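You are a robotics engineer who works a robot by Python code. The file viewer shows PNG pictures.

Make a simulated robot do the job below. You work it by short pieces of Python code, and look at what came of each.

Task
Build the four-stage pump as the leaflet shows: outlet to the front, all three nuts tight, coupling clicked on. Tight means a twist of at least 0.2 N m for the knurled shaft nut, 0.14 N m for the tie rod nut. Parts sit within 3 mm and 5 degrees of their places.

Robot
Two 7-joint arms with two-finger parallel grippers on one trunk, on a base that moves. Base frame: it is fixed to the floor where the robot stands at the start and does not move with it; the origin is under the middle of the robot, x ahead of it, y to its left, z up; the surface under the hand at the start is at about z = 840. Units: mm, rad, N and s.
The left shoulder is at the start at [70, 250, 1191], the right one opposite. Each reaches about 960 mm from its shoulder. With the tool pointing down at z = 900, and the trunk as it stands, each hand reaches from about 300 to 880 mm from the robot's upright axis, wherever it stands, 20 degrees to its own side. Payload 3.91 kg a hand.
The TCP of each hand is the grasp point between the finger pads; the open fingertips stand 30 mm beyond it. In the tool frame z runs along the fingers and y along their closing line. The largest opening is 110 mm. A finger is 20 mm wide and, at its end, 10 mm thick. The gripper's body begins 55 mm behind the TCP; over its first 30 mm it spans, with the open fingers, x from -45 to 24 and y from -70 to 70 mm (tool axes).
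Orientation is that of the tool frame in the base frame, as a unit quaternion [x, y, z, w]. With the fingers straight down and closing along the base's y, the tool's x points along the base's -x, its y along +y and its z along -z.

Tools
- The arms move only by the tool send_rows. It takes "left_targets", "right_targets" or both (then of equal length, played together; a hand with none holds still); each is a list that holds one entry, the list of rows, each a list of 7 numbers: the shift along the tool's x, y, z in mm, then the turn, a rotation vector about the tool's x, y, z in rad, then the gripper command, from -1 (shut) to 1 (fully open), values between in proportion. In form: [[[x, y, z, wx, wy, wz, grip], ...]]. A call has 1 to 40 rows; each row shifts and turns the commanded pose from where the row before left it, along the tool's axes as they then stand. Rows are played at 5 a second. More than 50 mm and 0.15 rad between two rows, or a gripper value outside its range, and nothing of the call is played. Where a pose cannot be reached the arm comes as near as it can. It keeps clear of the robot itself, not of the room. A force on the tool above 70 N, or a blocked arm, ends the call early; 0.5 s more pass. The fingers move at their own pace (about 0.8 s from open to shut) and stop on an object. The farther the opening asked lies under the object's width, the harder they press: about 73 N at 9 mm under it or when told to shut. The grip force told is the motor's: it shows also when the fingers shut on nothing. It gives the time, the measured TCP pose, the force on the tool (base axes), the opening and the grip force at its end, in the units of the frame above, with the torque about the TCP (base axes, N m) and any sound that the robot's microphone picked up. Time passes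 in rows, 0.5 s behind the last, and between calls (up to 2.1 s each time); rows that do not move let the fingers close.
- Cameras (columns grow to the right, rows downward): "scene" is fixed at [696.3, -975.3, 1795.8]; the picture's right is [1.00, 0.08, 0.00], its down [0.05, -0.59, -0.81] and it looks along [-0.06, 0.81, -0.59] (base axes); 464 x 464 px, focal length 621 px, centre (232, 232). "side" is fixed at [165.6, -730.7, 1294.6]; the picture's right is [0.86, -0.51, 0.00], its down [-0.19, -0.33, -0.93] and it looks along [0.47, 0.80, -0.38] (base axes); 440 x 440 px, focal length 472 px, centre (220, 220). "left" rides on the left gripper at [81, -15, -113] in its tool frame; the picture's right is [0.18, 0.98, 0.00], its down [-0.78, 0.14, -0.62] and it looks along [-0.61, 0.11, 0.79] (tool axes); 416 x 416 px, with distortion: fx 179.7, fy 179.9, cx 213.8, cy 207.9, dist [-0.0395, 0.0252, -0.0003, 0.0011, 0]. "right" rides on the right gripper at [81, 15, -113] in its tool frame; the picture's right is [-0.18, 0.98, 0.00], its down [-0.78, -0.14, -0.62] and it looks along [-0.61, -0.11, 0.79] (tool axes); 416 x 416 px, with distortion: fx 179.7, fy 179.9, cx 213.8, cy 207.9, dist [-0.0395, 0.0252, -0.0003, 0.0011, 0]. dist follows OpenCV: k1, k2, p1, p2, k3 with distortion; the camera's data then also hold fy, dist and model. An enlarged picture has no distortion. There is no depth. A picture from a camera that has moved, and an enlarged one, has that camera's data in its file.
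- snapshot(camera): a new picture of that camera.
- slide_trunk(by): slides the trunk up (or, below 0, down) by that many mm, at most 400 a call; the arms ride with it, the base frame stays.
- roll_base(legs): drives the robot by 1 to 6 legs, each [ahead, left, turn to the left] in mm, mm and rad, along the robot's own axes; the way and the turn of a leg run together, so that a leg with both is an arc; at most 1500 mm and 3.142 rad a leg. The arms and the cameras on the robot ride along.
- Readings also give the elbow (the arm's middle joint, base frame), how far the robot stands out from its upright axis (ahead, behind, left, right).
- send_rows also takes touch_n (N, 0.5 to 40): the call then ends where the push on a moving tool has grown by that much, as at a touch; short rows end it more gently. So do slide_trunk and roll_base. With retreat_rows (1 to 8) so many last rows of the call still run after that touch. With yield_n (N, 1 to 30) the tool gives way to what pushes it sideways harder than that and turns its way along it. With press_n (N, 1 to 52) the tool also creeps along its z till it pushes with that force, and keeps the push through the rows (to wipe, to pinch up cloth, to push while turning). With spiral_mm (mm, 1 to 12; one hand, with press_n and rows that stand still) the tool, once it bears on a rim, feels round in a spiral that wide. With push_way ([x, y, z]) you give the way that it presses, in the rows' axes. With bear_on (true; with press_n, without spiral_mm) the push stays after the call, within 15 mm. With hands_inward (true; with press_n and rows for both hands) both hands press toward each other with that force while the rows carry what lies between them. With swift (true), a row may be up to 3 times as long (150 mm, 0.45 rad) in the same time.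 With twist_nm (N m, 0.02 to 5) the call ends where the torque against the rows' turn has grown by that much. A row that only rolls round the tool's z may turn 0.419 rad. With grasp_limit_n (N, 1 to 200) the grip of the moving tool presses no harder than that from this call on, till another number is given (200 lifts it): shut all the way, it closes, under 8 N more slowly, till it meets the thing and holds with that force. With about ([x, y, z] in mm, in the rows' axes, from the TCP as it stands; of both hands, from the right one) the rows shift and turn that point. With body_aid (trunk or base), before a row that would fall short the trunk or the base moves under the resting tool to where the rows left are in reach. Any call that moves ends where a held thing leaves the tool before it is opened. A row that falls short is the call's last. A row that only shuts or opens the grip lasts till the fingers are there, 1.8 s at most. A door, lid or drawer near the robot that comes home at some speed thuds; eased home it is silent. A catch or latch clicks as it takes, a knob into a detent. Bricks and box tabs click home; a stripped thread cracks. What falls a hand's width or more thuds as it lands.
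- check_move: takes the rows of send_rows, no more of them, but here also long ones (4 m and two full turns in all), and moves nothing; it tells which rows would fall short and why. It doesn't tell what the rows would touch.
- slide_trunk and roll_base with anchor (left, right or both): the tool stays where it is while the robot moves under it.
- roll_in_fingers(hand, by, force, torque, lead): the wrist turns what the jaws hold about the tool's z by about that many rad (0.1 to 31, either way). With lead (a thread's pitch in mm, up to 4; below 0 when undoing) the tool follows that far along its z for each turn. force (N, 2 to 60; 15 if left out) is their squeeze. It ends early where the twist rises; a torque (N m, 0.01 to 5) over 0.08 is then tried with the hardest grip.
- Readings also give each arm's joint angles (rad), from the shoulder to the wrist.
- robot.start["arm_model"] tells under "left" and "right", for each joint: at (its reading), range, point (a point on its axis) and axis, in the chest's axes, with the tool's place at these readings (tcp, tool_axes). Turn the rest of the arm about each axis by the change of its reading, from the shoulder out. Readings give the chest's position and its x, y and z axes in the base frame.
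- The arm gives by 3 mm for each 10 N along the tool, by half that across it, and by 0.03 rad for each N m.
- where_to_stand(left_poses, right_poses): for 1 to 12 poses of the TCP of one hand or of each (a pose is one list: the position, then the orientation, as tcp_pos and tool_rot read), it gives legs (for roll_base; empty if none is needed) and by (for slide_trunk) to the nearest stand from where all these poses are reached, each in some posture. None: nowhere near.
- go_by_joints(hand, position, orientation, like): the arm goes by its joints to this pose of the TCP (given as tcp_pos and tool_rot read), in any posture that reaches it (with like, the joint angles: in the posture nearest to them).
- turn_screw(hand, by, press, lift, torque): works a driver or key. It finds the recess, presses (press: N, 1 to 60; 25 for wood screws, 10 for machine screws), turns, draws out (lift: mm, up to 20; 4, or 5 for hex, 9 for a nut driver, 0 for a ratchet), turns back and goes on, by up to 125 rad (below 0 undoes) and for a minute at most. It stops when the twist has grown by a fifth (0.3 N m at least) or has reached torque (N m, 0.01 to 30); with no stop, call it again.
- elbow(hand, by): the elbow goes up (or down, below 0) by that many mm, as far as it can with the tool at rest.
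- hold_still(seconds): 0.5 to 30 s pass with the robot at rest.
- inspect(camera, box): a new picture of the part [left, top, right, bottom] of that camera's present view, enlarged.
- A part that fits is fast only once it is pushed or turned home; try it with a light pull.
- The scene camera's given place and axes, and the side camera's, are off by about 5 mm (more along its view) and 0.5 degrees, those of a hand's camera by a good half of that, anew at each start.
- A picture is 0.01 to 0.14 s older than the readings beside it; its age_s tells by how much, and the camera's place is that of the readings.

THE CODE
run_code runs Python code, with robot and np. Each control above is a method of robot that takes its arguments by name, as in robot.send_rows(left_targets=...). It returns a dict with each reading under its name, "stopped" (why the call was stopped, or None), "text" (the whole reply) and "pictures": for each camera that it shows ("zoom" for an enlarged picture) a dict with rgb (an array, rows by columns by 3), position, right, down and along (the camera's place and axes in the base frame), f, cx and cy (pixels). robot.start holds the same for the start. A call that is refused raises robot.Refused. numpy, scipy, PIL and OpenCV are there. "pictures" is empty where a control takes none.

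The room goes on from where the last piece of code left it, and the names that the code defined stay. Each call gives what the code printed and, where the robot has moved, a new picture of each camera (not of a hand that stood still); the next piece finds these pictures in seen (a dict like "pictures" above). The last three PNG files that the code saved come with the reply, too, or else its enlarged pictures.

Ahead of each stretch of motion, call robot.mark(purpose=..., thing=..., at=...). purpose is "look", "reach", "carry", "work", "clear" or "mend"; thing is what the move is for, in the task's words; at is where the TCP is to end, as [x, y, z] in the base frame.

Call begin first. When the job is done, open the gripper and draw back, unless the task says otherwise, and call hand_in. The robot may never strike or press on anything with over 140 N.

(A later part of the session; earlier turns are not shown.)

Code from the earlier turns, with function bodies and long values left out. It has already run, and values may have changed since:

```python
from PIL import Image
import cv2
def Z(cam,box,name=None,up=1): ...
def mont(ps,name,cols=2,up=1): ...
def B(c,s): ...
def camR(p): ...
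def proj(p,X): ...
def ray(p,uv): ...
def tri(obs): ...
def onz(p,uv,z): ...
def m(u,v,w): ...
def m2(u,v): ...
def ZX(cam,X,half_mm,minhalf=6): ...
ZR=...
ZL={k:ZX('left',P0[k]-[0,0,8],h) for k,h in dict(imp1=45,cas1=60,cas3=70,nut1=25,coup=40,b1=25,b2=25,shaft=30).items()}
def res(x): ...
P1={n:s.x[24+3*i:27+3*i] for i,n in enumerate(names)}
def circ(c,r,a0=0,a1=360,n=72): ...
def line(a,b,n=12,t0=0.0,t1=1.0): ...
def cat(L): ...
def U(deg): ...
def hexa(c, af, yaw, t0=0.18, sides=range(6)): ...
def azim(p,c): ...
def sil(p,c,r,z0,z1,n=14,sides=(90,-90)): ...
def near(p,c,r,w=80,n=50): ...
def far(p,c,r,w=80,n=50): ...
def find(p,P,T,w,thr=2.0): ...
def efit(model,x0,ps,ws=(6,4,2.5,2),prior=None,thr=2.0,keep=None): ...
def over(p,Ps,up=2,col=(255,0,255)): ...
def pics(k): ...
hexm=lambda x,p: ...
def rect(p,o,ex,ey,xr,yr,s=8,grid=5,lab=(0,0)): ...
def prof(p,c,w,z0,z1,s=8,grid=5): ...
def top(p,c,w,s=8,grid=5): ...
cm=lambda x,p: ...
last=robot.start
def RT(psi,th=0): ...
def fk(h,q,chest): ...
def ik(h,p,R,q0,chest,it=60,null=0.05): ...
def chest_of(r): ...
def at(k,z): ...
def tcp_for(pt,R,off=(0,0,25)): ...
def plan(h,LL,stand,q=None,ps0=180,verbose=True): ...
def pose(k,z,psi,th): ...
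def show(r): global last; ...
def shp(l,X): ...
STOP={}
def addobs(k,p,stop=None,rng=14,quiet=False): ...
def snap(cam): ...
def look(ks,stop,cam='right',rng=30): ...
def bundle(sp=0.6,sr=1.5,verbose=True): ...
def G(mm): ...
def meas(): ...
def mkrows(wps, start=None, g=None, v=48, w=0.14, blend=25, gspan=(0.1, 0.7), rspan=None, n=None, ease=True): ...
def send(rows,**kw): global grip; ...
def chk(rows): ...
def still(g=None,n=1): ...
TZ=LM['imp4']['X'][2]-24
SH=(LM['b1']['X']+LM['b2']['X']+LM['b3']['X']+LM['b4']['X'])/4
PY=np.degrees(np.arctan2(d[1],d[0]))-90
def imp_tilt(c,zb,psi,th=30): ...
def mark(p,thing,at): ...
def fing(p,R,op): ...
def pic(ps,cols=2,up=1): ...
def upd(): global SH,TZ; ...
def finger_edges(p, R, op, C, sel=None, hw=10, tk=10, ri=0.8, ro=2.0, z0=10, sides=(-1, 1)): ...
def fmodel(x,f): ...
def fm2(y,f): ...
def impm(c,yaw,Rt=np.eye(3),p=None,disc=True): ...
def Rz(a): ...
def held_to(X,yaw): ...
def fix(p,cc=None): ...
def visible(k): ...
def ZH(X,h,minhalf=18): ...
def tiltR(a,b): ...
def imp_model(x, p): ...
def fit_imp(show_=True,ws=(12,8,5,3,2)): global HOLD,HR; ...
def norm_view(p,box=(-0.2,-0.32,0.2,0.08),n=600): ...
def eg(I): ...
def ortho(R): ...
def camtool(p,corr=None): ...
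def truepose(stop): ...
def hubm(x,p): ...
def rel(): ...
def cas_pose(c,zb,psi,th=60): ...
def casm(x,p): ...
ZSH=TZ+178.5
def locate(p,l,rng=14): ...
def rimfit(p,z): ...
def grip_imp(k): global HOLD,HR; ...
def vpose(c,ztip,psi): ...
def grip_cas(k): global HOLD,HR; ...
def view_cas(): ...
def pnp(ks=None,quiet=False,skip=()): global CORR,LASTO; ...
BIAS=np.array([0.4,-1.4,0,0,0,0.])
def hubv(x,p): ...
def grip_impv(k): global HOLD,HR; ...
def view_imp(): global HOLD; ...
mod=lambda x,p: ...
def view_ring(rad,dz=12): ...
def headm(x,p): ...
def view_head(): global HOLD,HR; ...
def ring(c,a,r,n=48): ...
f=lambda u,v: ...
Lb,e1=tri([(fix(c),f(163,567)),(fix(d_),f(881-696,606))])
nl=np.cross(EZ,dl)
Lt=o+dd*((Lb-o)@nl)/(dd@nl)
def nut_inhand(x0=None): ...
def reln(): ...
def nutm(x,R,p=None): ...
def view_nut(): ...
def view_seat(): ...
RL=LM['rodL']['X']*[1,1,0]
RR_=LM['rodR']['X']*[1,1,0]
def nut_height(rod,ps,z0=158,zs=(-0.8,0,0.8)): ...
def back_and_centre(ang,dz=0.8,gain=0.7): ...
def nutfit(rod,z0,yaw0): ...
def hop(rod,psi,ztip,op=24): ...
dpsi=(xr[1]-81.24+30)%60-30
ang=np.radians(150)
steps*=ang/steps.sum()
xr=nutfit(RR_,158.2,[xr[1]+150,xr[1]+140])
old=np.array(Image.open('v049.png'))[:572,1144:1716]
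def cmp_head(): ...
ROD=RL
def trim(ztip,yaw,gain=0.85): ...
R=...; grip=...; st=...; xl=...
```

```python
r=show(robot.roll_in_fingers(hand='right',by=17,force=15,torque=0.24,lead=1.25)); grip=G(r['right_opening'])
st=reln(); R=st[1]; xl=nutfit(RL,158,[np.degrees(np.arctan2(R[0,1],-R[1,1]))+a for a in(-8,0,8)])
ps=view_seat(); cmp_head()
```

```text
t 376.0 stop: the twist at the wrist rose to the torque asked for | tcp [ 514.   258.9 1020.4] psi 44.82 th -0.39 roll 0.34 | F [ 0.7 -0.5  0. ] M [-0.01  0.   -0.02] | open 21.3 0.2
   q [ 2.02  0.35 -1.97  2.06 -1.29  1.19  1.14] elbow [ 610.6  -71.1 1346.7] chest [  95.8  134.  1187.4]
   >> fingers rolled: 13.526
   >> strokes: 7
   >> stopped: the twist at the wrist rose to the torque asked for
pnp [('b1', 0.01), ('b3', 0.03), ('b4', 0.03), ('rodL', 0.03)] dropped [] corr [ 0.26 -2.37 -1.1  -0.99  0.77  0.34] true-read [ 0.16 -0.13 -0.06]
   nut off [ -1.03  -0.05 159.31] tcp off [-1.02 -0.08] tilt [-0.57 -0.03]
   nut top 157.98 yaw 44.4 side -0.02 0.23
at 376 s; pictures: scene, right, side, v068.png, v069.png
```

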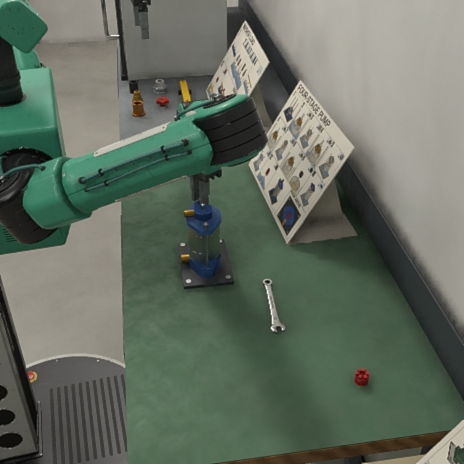

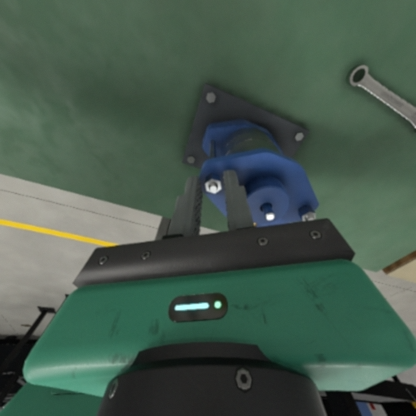

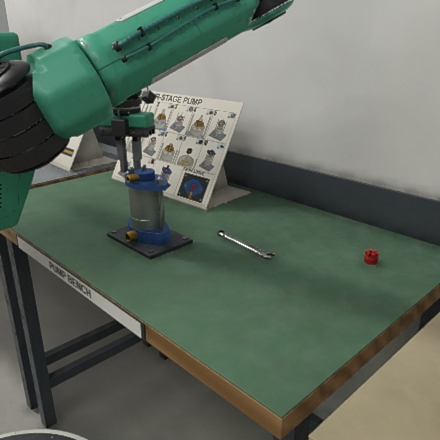

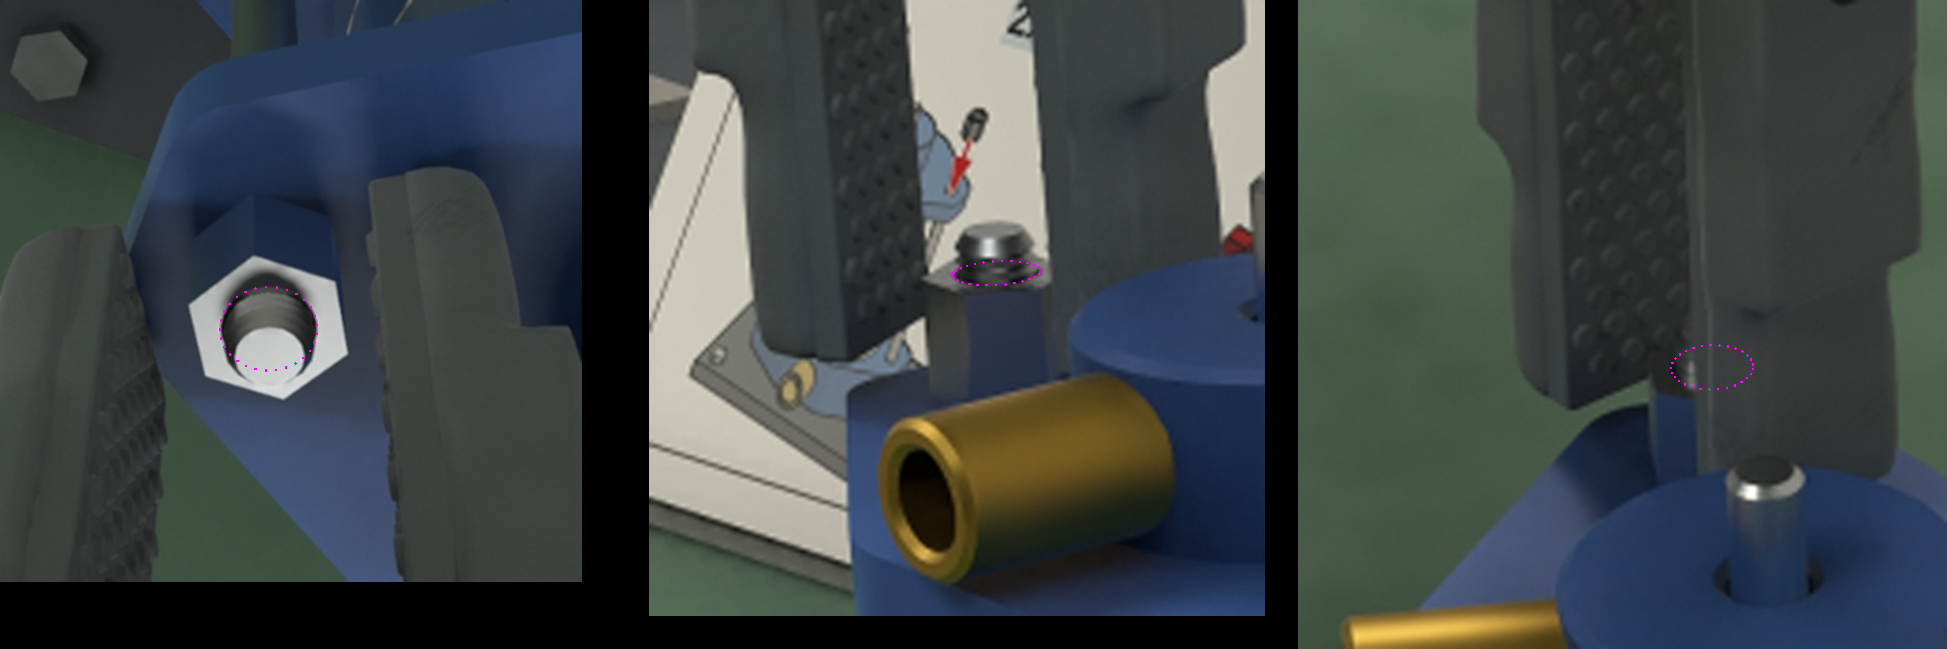

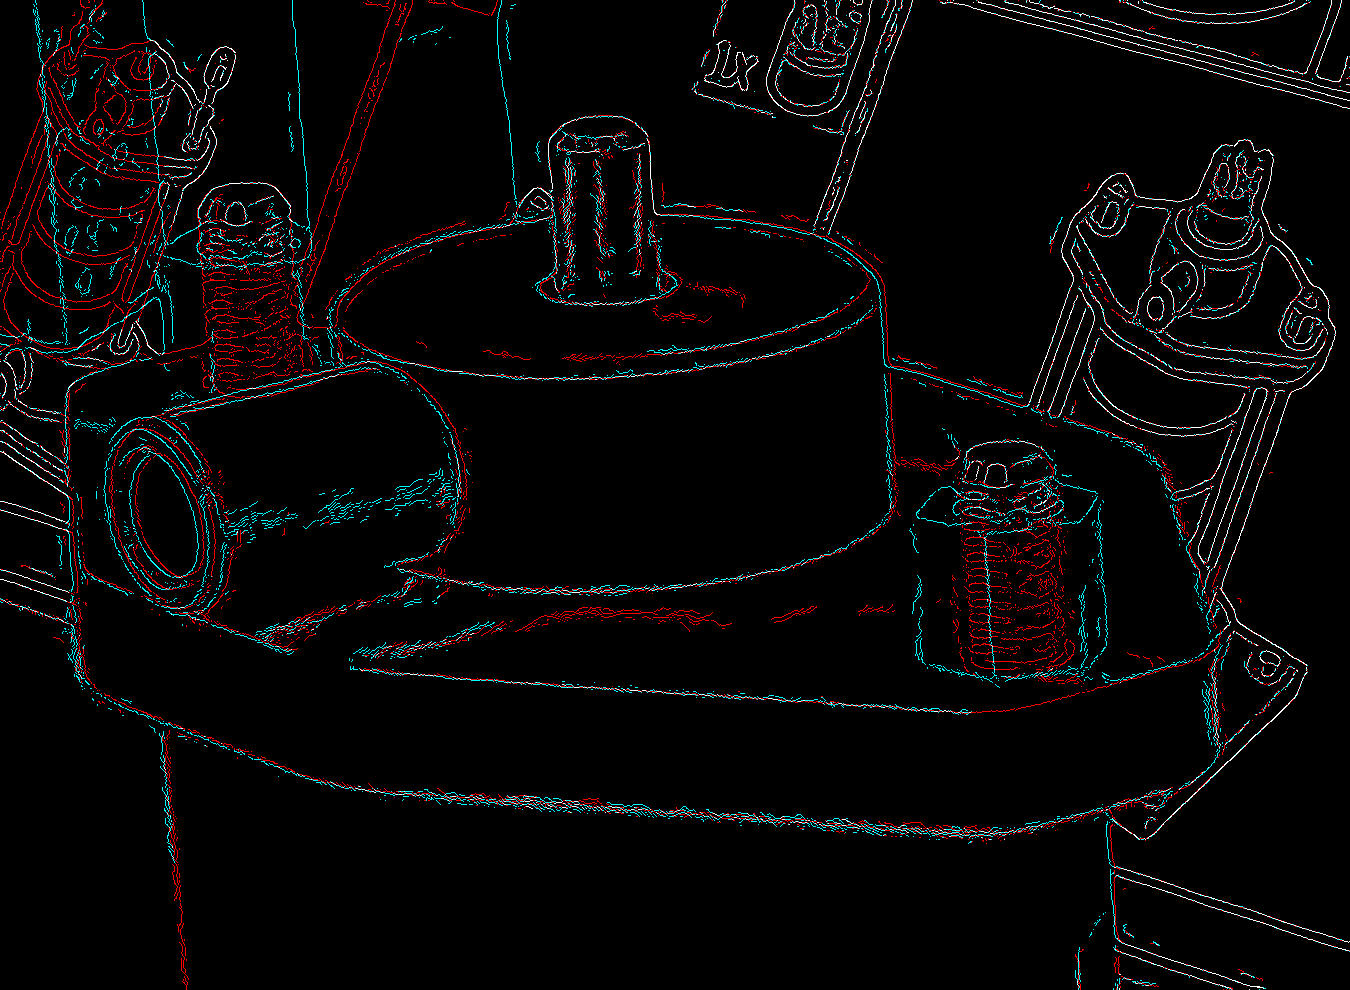

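```python
ROD=RR_; mark('work','screw the right tie rod nut tight',ROD+[0,0,TZ+179])
r=hop(ROD,114,151); st=reln(); xr=nutfit(RR_,158.2,[54]); ps=view_seat()
```

```text
check: every row is in reach
t 379.1 stop: None | tcp [ 541.6  158.2 1021.2] psi 114.08 th 0.06 roll 0.10 | F [ 0.1  0.8 -1.1] M [-0.02  0.01  0.  ] | open 24.3 0.0
   q [ 1.94  0.68 -1.9   2.23 -1.4   1.33 -0.16] elbow [ 612.2 -199.8 1296.1] chest [  96.2  131.1 1187.1]
   >> right joints allow a turn about the tool's z of: [3.491, -2.793]
pnp [('b1', 0.04), ('b4', 0.03), ('shaft', 0.02), ('rodL', 0.01)] dropped [] corr [ 0.08 -1.09  0.19 -1.42  0.01 -0.28] true-read [-0.09 -0.61  0.53]
   nut off [  1.67   0.01 160.7 ] tcp off [1.67 0.01] tilt [-0.03 -0.03]
   nut top 158.30 yaw 53.5 side -0.05 0.04
at 379 s; pictures: scene, right, side, v070.png
```

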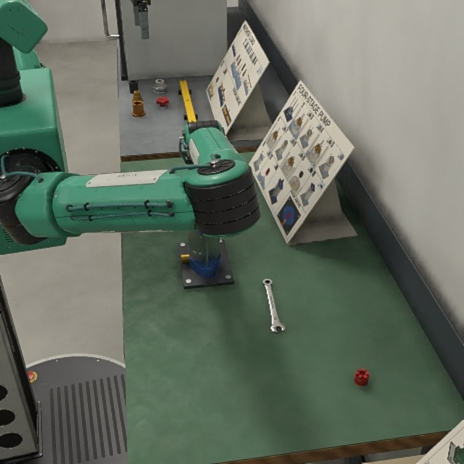

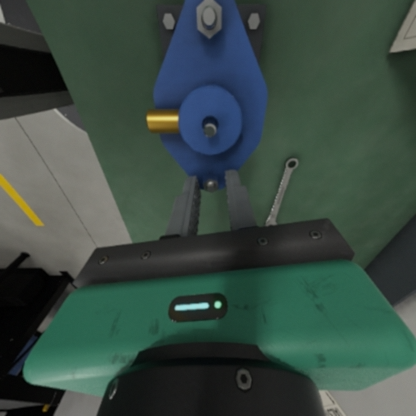

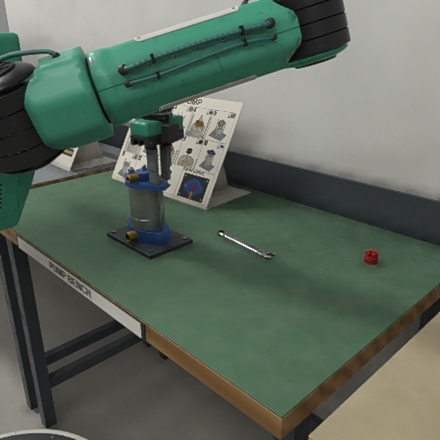

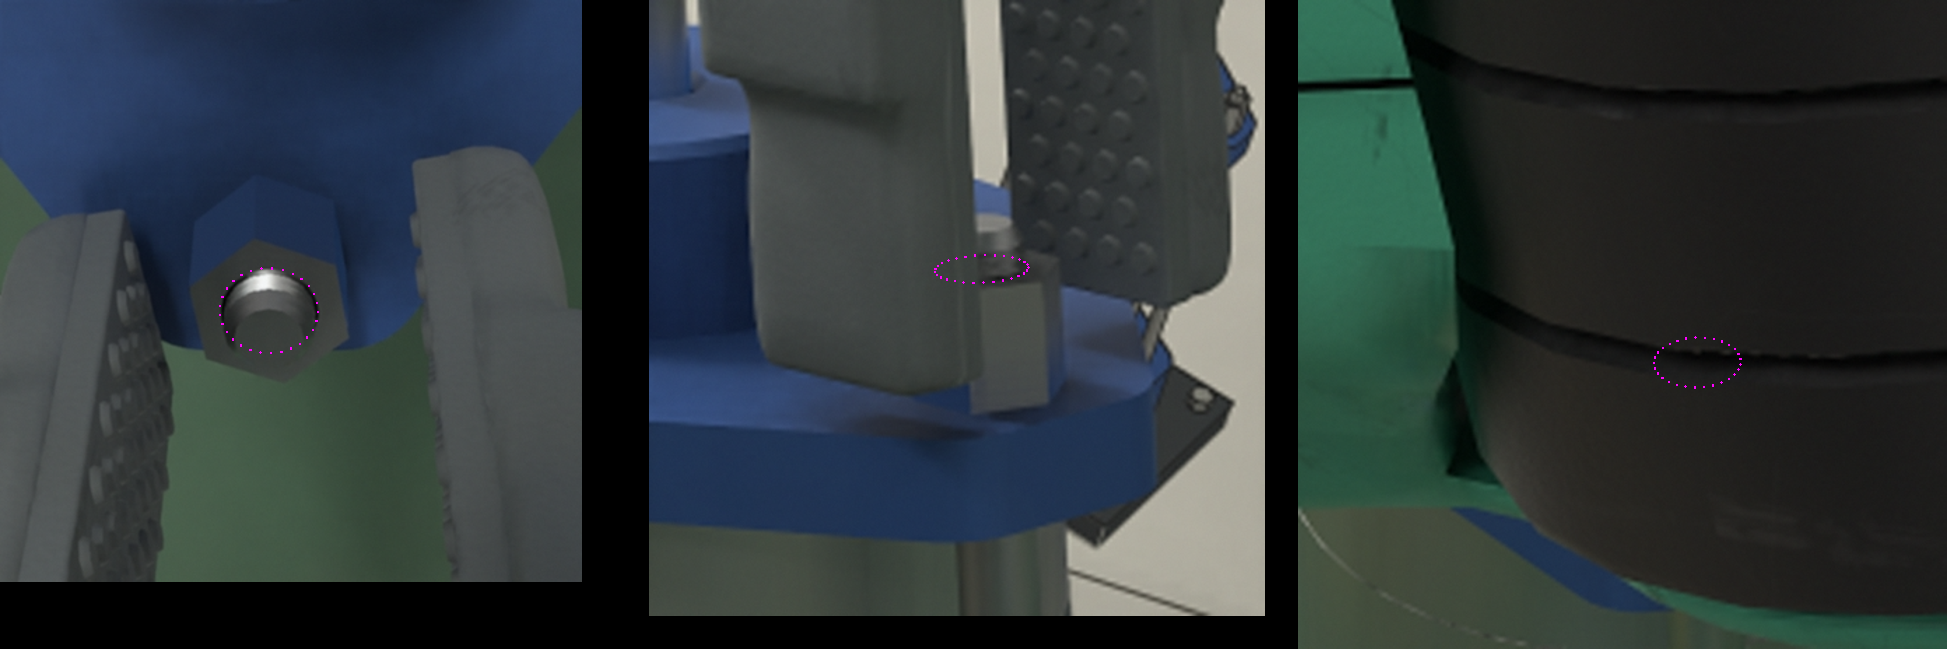

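```python
trim(149.3,xr[1]); st=reln()
r=show(robot.roll_in_fingers(hand='right',by=3.1,force=15,torque=0.25,lead=1.25)); grip=G(r['right_opening'])
st=reln(); R=st[1]; xr=nutfit(RR_,158,[np.degrees(np.arctan2(R[0,1],-R[1,1]))+a for a in(-8,0,8)]); xl=nutfit(RL,158,[44.4])
ps=view_seat()
```

```text
t 379.6 stop: None | tcp [ 538.   156.  1018.7] psi 114.08 th 0.03 roll 0.25 | F [-0.6  0.4 -0.3] M [-0.02  0.    0.03] | open 24.3 0.0
   q [ 1.93  0.68 -1.9   2.23 -1.41  1.33 -0.15] elbow [ 615.7 -197.2 1295.7] chest [  96.2  131.2 1187. ]
   >> right joints allow a turn about the tool's z of: [3.316, -2.793]
pnp [('b1', 0.02), ('b4', 0.02), ('shaft', 0.0)] dropped [] corr [-1.33 -1.55  0.82 -0.14 -1.38 -0.03] true-read [ 2.19  0.82 -0.42]
   nut off [  0.38  -0.76 157.25] tcp off [ 0.39 -0.77] tilt [-0.03 -0.12]
t 391.2 stop: None | tcp [ 539.2  157.4 1016.7] psi 55.69 th 0.35 roll 0.32 | F [-0.5  0.5  0.3] M [-0.01  0.01  0.03] | open 20.7 0.0
   q [ 1.84  0.7  -1.8   2.24 -1.45  1.4   0.88] elbow [ 619.2 -200.3 1265.5] chest [  95.9  132.2 1186.3]
   >> fingers rolled: 3.107
   >> strokes: 3
pnp [('b3', 0.04), ('b4', 0.03), ('shaft', 0.01), ('rodL', 0.02), ('rodR', 0.03)] dropped [] corr [-0.82 -1.59 -0.84  0.9   0.46  0.48] true-read [-0.01 -0.06  1.07]
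   nut off [ -0.57  -0.12 156.73] tcp off [-0.56 -0.11] tilt [ 0.27 -0.25]
   nut top 158.02 yaw 16.4 side -0.03 0.36
   nut top 157.93 yaw 44.5 side 0.02 0.29
at 391 s; pictures: scene, right, side, v071.png
```

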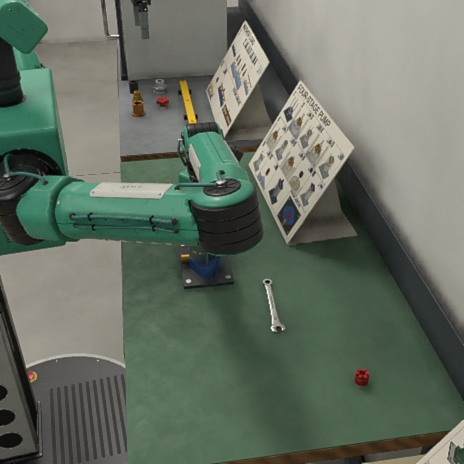

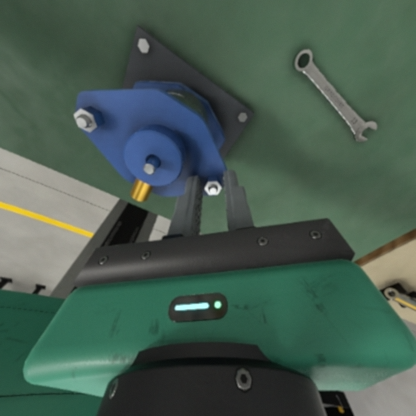

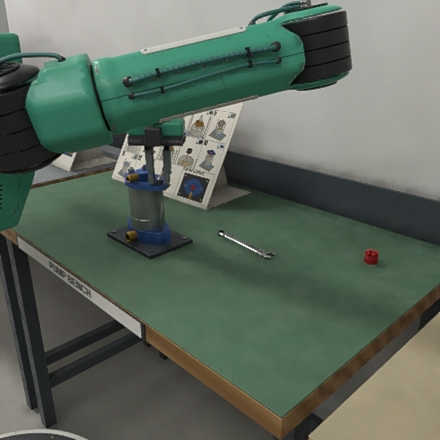

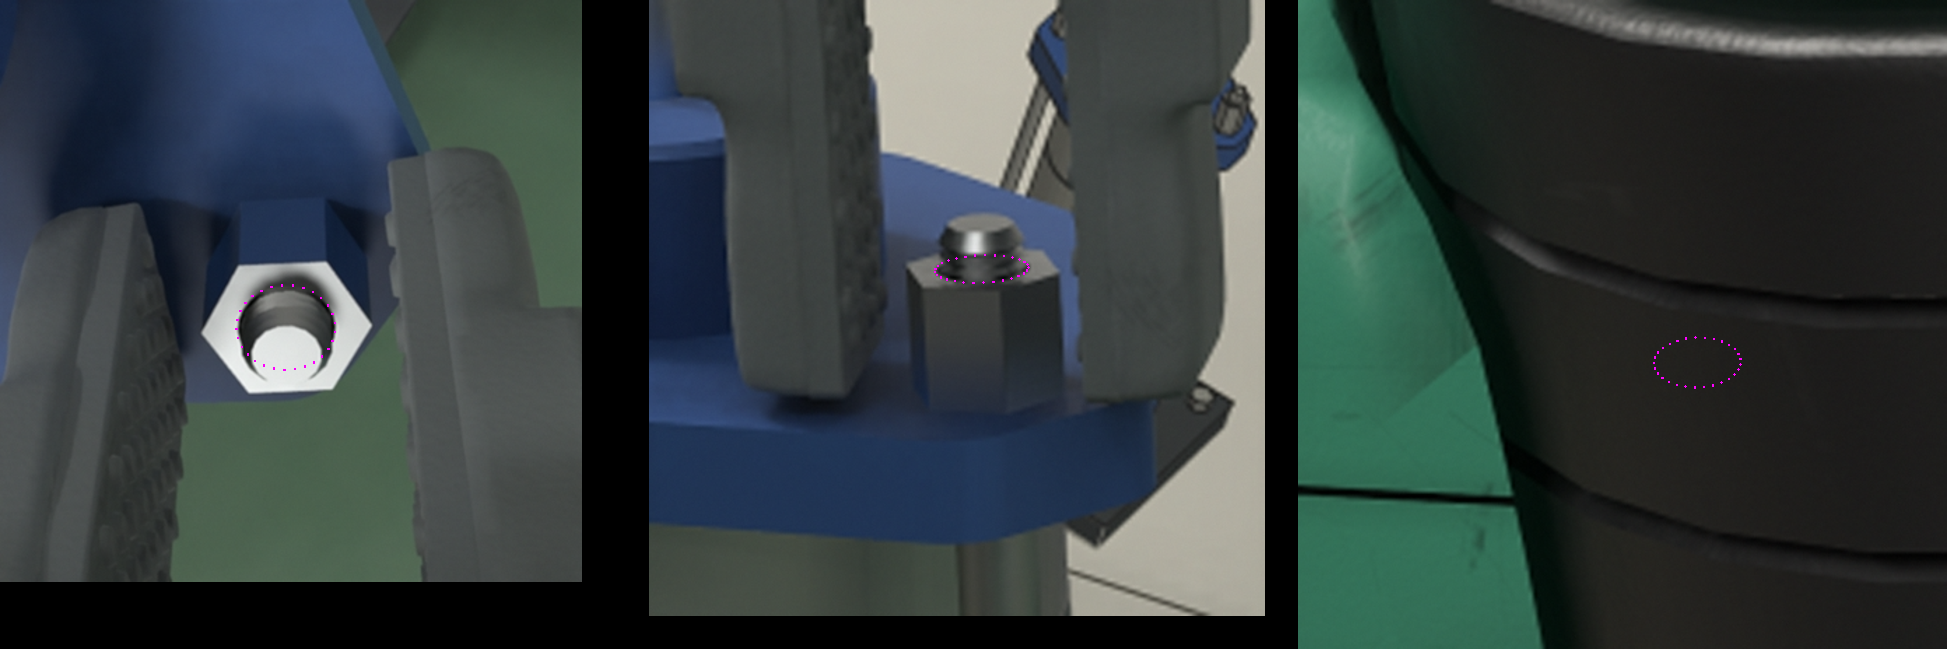

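```python
p,R=st; dpsi=(xr[1]-np.degrees(np.arctan2(R[0,1],-R[1,1])))%60; print(dpsi)
r=send([[0,0,-0.5,0,0,-0.12,grip],[0,0,0,0,0,float(-np.radians(dpsi)+0.12),grip]]+still(-1),grasp_limit_n=70)
r=send([[0,0,0,0,0,0.025,-1]]*34,twist_nm=0.25)
st=reln(); R=st[1]; xr=nutfit(RR_,158,[np.degrees(np.arctan2(R[0,1],-R[1,1]))+a for a in(0,8,16)])
ps=view_seat()
```

```text
20.83685459881991
t 392.5 stop: None | tcp [ 539.2  156.7 1018. ] psi 76.76 th 0.02 roll 0.16 | F [-0.6 -1.6  0.2] M [ 0.06 -0.01  0.1 ] | open 11.9 72.6
   q [ 1.82  0.7  -1.77  2.23 -1.45  1.42  0.52] elbow [ 618.6 -201.3 1260.2] chest [  95.6  132.2 1186.3]
   >> right joints allow a turn about the tool's z of: [2.443, -3.491]
t 397.0 stop: stopped in row 16 (right hand): the torque grew by the amount asked; the commanded pose is now the measured one | tcp [ 538.9  156.8 1017.9] psi 56.05 th 0.10 roll 0.05 | F [ 0.7 -0.3  0. ] M [-0.19 -0.08  0.05] | open 11.9 72.9
   q [ 1.83  0.7  -1.79  2.24 -1.45  1.41  0.87] elbow [ 618.6 -200.2 1266.1] chest [  96.   132.2 1186.6]
   >> right joints allow a turn about the tool's z of: [2.094, -3.84]
   >> stopped in row 16 (right hand): the torque grew by the amount asked; the commanded pose is now the measured one
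pnp [('b3', 0.06), ('b4', 0.05), ('shaft', 0.02), ('rodL', 0.02), ('rodR', 0.02)] dropped [] corr [-1.18 -1.11 -1.2  -1.18 -1.35  0.09] true-read [ 0.2  -0.23 -0.02]
   nut off [ -0.72  -1.   156.85] tcp off [-0.71 -1.  ] tilt [-0.   -0.09]
   nut top 158.00 yaw 57.8 side -0.02 0.23
at 397 s; pictures: scene, right, side, v072.png
```

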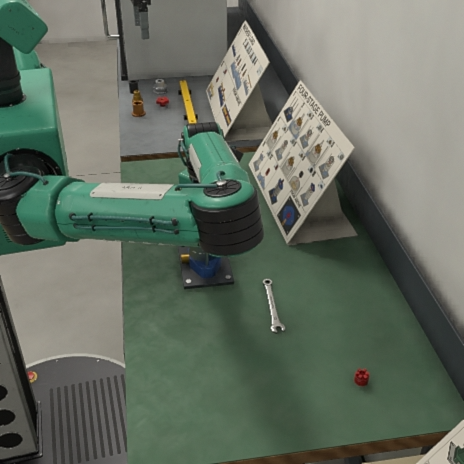

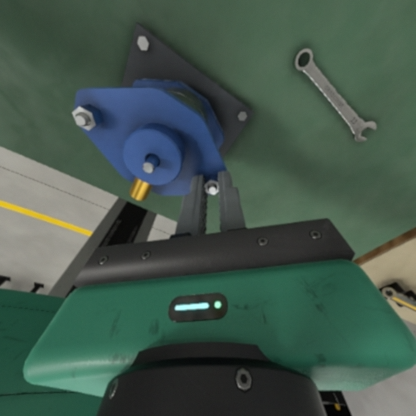

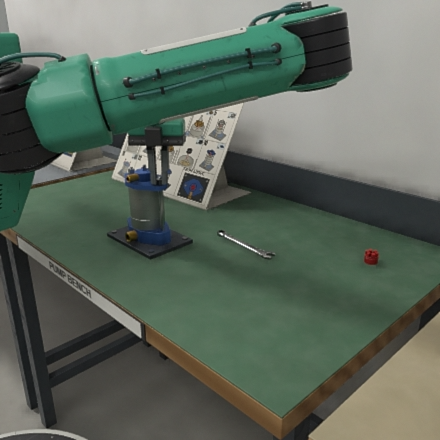

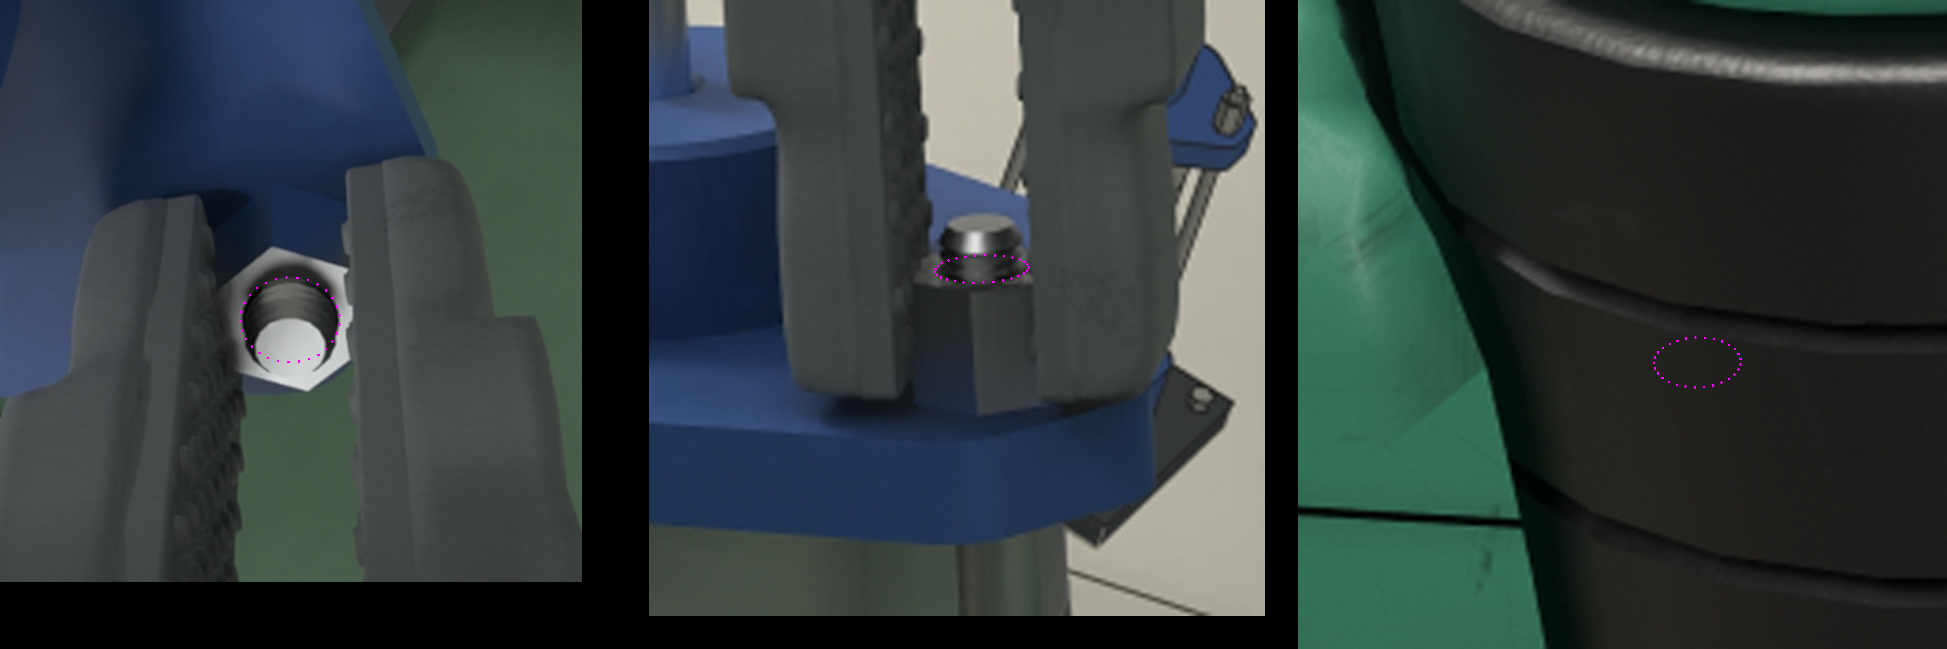

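```python
up_=(Lt-Lb)/np.linalg.norm(Lt-Lb)
q1=Z('side',[176,168,212,204]); q1['cam']='side'; q2=Z('scene',[272,198,310,236]); q2['cam']='scene'
pic([rect(q,Lb,-nl,up_,(-125,0),(0,95),7,0) for q in (q1,q2)],2)
c0=P1['coup']+[0.7,1.3,0]; c0[2]=TZ
cs=[ZX(c,c0+[0,0,12],26,minhalf=12) for c in('scene','side')]+[dict(ZR['coup'],corr=STOP['r0']),dict(ZL['coup'],corr=STOP['l0'])]
def cpm(x,p): return cat([near(p,[x[0],x[1],TZ+0.5],x[2],75),sil(p,x[:2],x[2],TZ+2,TZ+11)])
xc,e=efit(cpm,[*c0[:2],14],cs,ws=(8,5,3,2),thr=1); print(xc,e)
pic([top(q,[*xc[:2],TZ+24],18,14,5) for q in cs[:3]],3)
```

```text
[ 879.58 -132.09   13.91] 0.24
at 397 s; pictures: v073.png, v074.png
```

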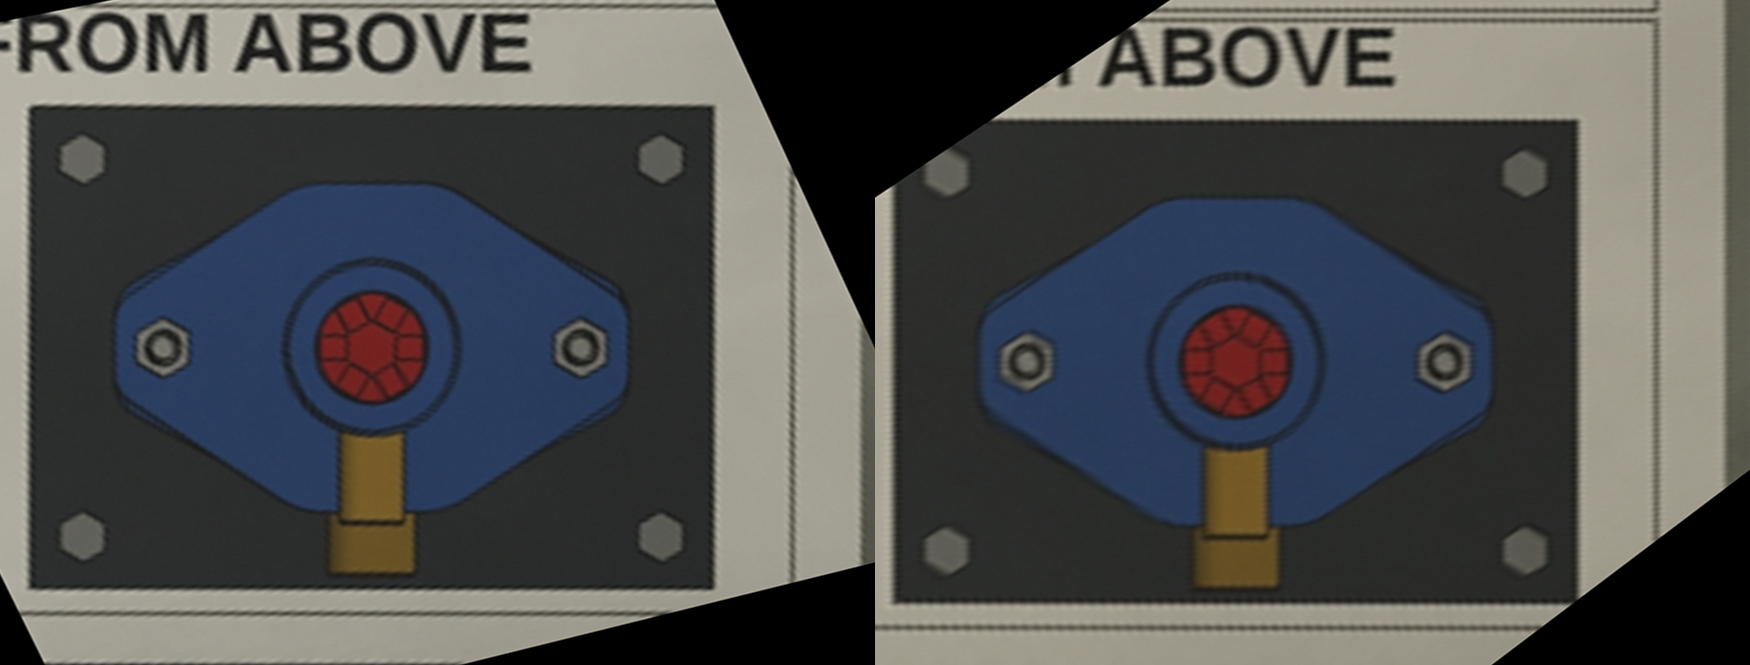

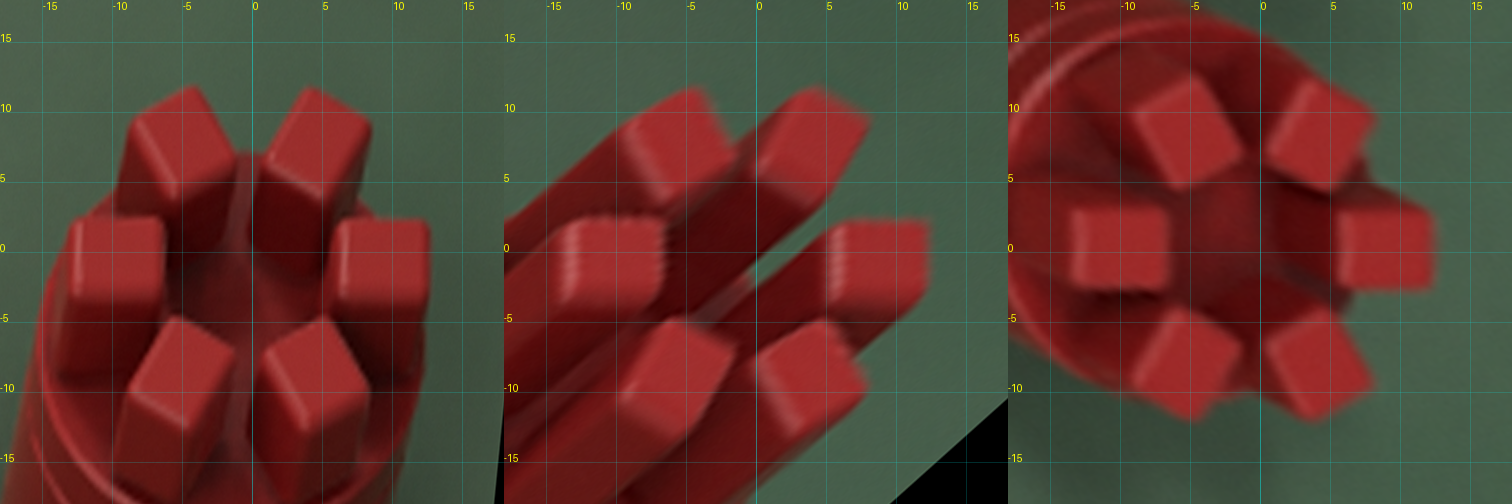

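```python
CP=np.array([xc[0],xc[1],TZ+23.6]); p,R=st
mark('clear','right tie rod nut',p+[0,0,50])
r=send(still(G(24))); st=pnp(quiet=True); p,R=st
pg,Rg=vpose(CP,TZ+3.5,119.7)
rows=mkrows([(p+[0,0,52],R),(p+[70,-60,50],Rz(12)@R),(pg+[0,0,80],Rg),(pg+[0,0,8],Rg)],start=st,g=G(48),gspan=(0.35,0.7),blend=24,v=42)
def jaws(c,yaw):
    L=[]
    for i in range(6):
        u=U(yaw+60*i); v=U(yaw+60*i+90); pts=[c+a*u+b*v for a,b in((6.1,-2.9),(12.9,-2.9),(12.9,2.9),(6.1,2.9))]
        L+=[line(pts[j],pts[(j+1)%4],5,0.2,0.8) for j in range(4)]
    return cat(L)
if 'every row' in chk(rows):
    mark('reach','red coupling',pg)
    r=send(rows); snap('right'); CORR=BIAS.copy(); hh=ZH(CP-[0,0,10],34)
    cm2=lambda x,p: cat([near(p,[x[0],x[1],TZ+0.5],13.91,75),sil(p,x[:2],13.91,TZ+2,TZ+11)])
    best=min((efit(cm2,CP[:2]+d,[hh],ws=(10,6,3,2),thr=1) for d in([0,0],[1.5,0],[-1.5,0],[0,1.5],[0,-1.5])),key=lambda t:t[1]); print(best[0]-CP[:2],best[1])
    p,R=camtool(hh); st=(p-np.r_[best[0]-CP[:2],0],R); print(st[0]-pg)
    pic([over(hh,cm2(best[0],hh)[0],1.3)]+[over(q,fing(*st,48),1.3) for q in [ZX('side',CP,42),ZX('side',SH+[0,0,TZ+135],70)]],3)
```

```text
t 397.5 stop: None | tcp [ 538.   156.1 1019.3] psi 56.31 th -0.05 roll 0.10 | F [-0.4  0.9  0. ] M [-0.01  0.01  0.01] | open 23.9 0.1
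   q [ 1.83  0.7  -1.79  2.23 -1.44  1.41  0.87] elbow [ 618.6 -200.2 1266.1] chest [  95.8  132.3 1186.7]
   >> right joints allow a turn about the tool's z of: [2.094, -3.84]
check: every row is in reach
t 401.9 stop: None | tcp [ 880.7 -130.9  882.1] psi 119.74 th 0.16 roll 0.04 | F [ 0.1  1.2 -0.7] M [-0.02  0.    0.  ] | open 47.8 0.1
   q [ 1.53  1.02 -1.82  1.27 -1.5   1.29 -1.5 ] elbow [ 569.7 -313.7 1174. ] chest [  95.7  131.2 1186.3]
   >> right joints allow a turn about the tool's z of: [4.538, -1.396]
[-0.3  -0.53] 0.22
[2.2  1.75 9.62]
at 402 s; pictures: scene, right, side, v075.png
```

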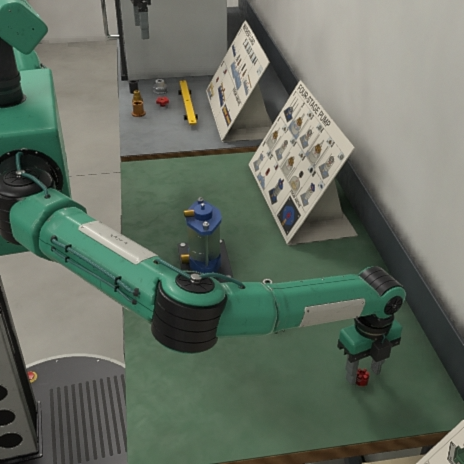

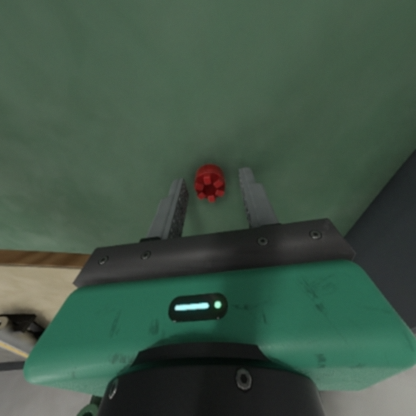

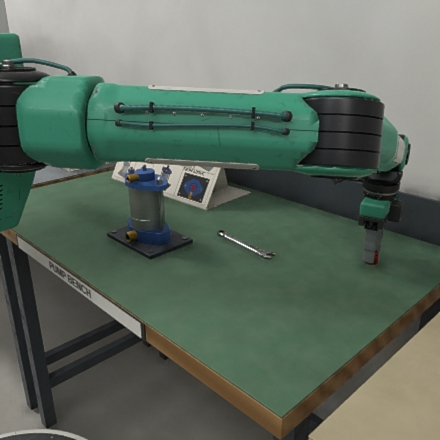

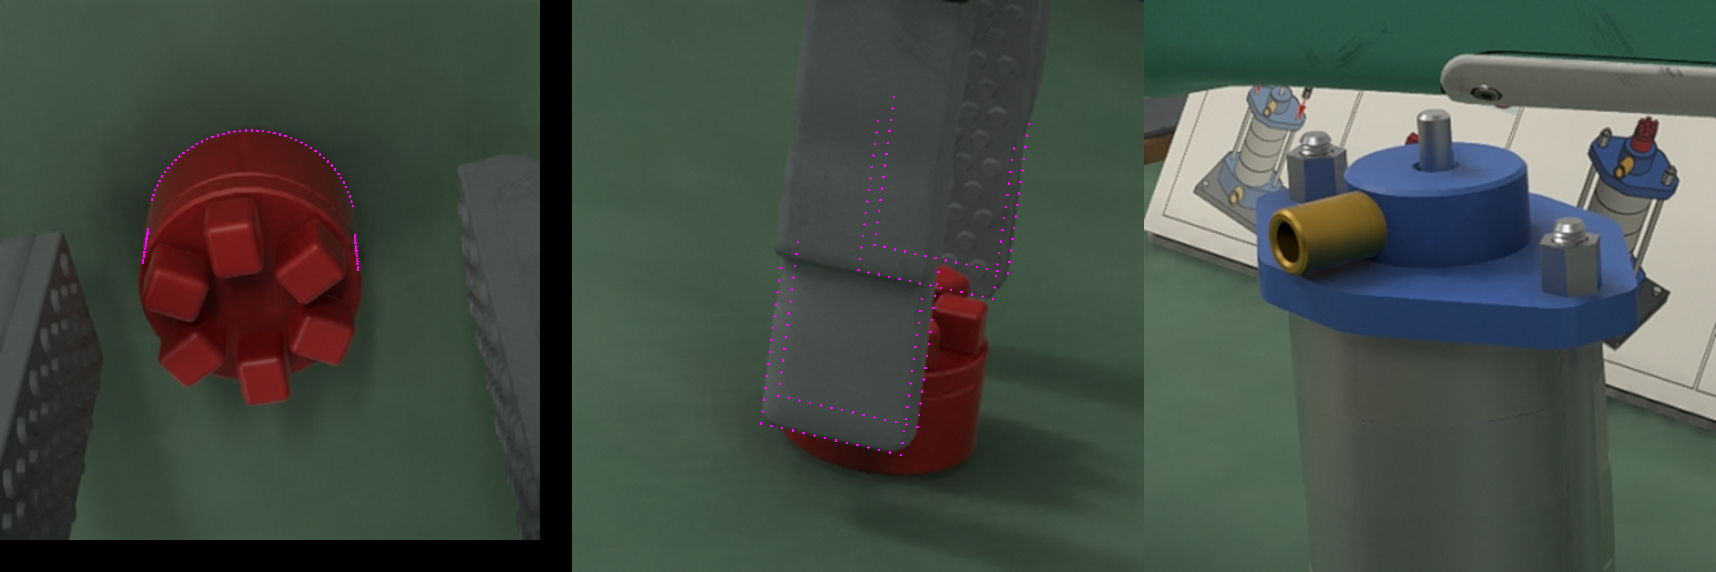

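```python
off=(st[0]-pg)*[1,1,0]
r=send(mkrows([(pg+0.15*off+[0,0,0.7],Rg)],start=st,n=3)+still(-1),grasp_limit_n=70)
snap('right'); hh=ZH(CP-[0,0,10],28); p,R=camtool(hh)
def cm3(x,p):
    # x: centre of the coupling's underside
    if p['cam']=='right': return near(p,x[:3]+[0,0,0.5],13.91,55)
    return near(p,x[:3]+[0,0,0.5],13.91,85)
best=min((efit(lambda x,p:cm3(np.r_[x,TZ],p),CP[:2]+d,[hh],ws=(12,6,3,2),thr=1) for d in([0,0],[1.5,0],[-1.5,0],[0,1.5],[0,-1.5])),key=lambda t:t[1]); X=np.r_[best[0],TZ]; print(X[:2]-CP[:2],best[1])
HOLD=R.T@(X-p); HR=R.T@Rz(-0.3); print(HOLD); im0=over(hh,np.r_[cm3(X,hh)[0],jaws(X+[0,0,23.6],-0.3)[0]],1.4); pic([im0],1)
st=(np.r_[CP[:2],TZ]-R@HOLD,R); p=st[0]; YAW=PY-30
if 25<last['right_opening']<29 and np.linalg.norm(HOLD[:2])<3.5 and 31.5<HOLD[2]<37:
    pt,Rt=held_to(SH+[0,0,ZSH+8],YAW)
    mark('carry','coupling onto the shaft tip',pt-[0,0,20])
    rows=mkrows([(p+[0,0,60],R),(pt+[75,-75,16],Rt),(pt+[0,0,22],Rt),(pt,Rt)],start=st,blend=28,v=42)
    if 'every row' in chk(rows):
        r=send(rows); pnp(); st=rel(); X=st[0]+st[1]@HOLD
        ps=[ZH(X+[0,0,8],30),ZX('side',X,30),ZX('scene',X,32)]
        x,e=efit(cm3,X,ps[:2],ws=(8,5,3,2),thr=1); print('direct',x-SH-[0,0,TZ],e)
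        pic([over(q,cm3(x,q)[0],1.4) for q in ps],3)
```

```text
t 403.4 stop: None | tcp [ 877.1 -133.3  872.8] psi 119.74 th 0.10 roll -0.06 | F [-1.2  0.3  0.3] M [ 0.01 -0.02  0.02] | open 26.3 72.4
   q [ 1.53  1.02 -1.85  1.26 -1.49  1.26 -1.5 ] elbow [ 568.1 -315.5 1176.2] chest [  94.7  131.3 1188.1]
   >> right joints allow a turn about the tool's z of: [4.538, -1.396]
[-1.08 -0.11] 0.0
[-0.05 -0.07 33.75]
check: every row is in reach
t 407.8 stop: None | tcp [ 521.1  204.6 1056. ] psi 103.81 th 0.18 roll -0.14 | F [ 0.1  1.1 -0.1] M [ 0.02  0.   -0.02] | open 26.3 72.6
   q [ 1.86  0.56 -1.7   2.16 -1.35  1.45  0.11] elbow [ 627.9 -151.8 1285.2] chest [  96.4  132.9 1187.3]
   >> right joints allow a turn about the tool's z of: [2.967, -3.142]
pnp [('b1', 0.03), ('b4', 0.02), ('rodL', 0.02)] dropped ['rodR'] corr [-1.14 -1.98  0.07 -0.36  0.61 -0.78] true-read [ 0.3   0.5  -0.26]
   part off [ -6.27  -2.95 182.47] yaw err -29.82 tilt [0.01 0.09] true-read [ 0.3   0.5  -0.25]
direct [ -6.28  -2.43 183.31] 0.21
at 408 s; pictures: scene, right, side, v076.png, v077.png
```

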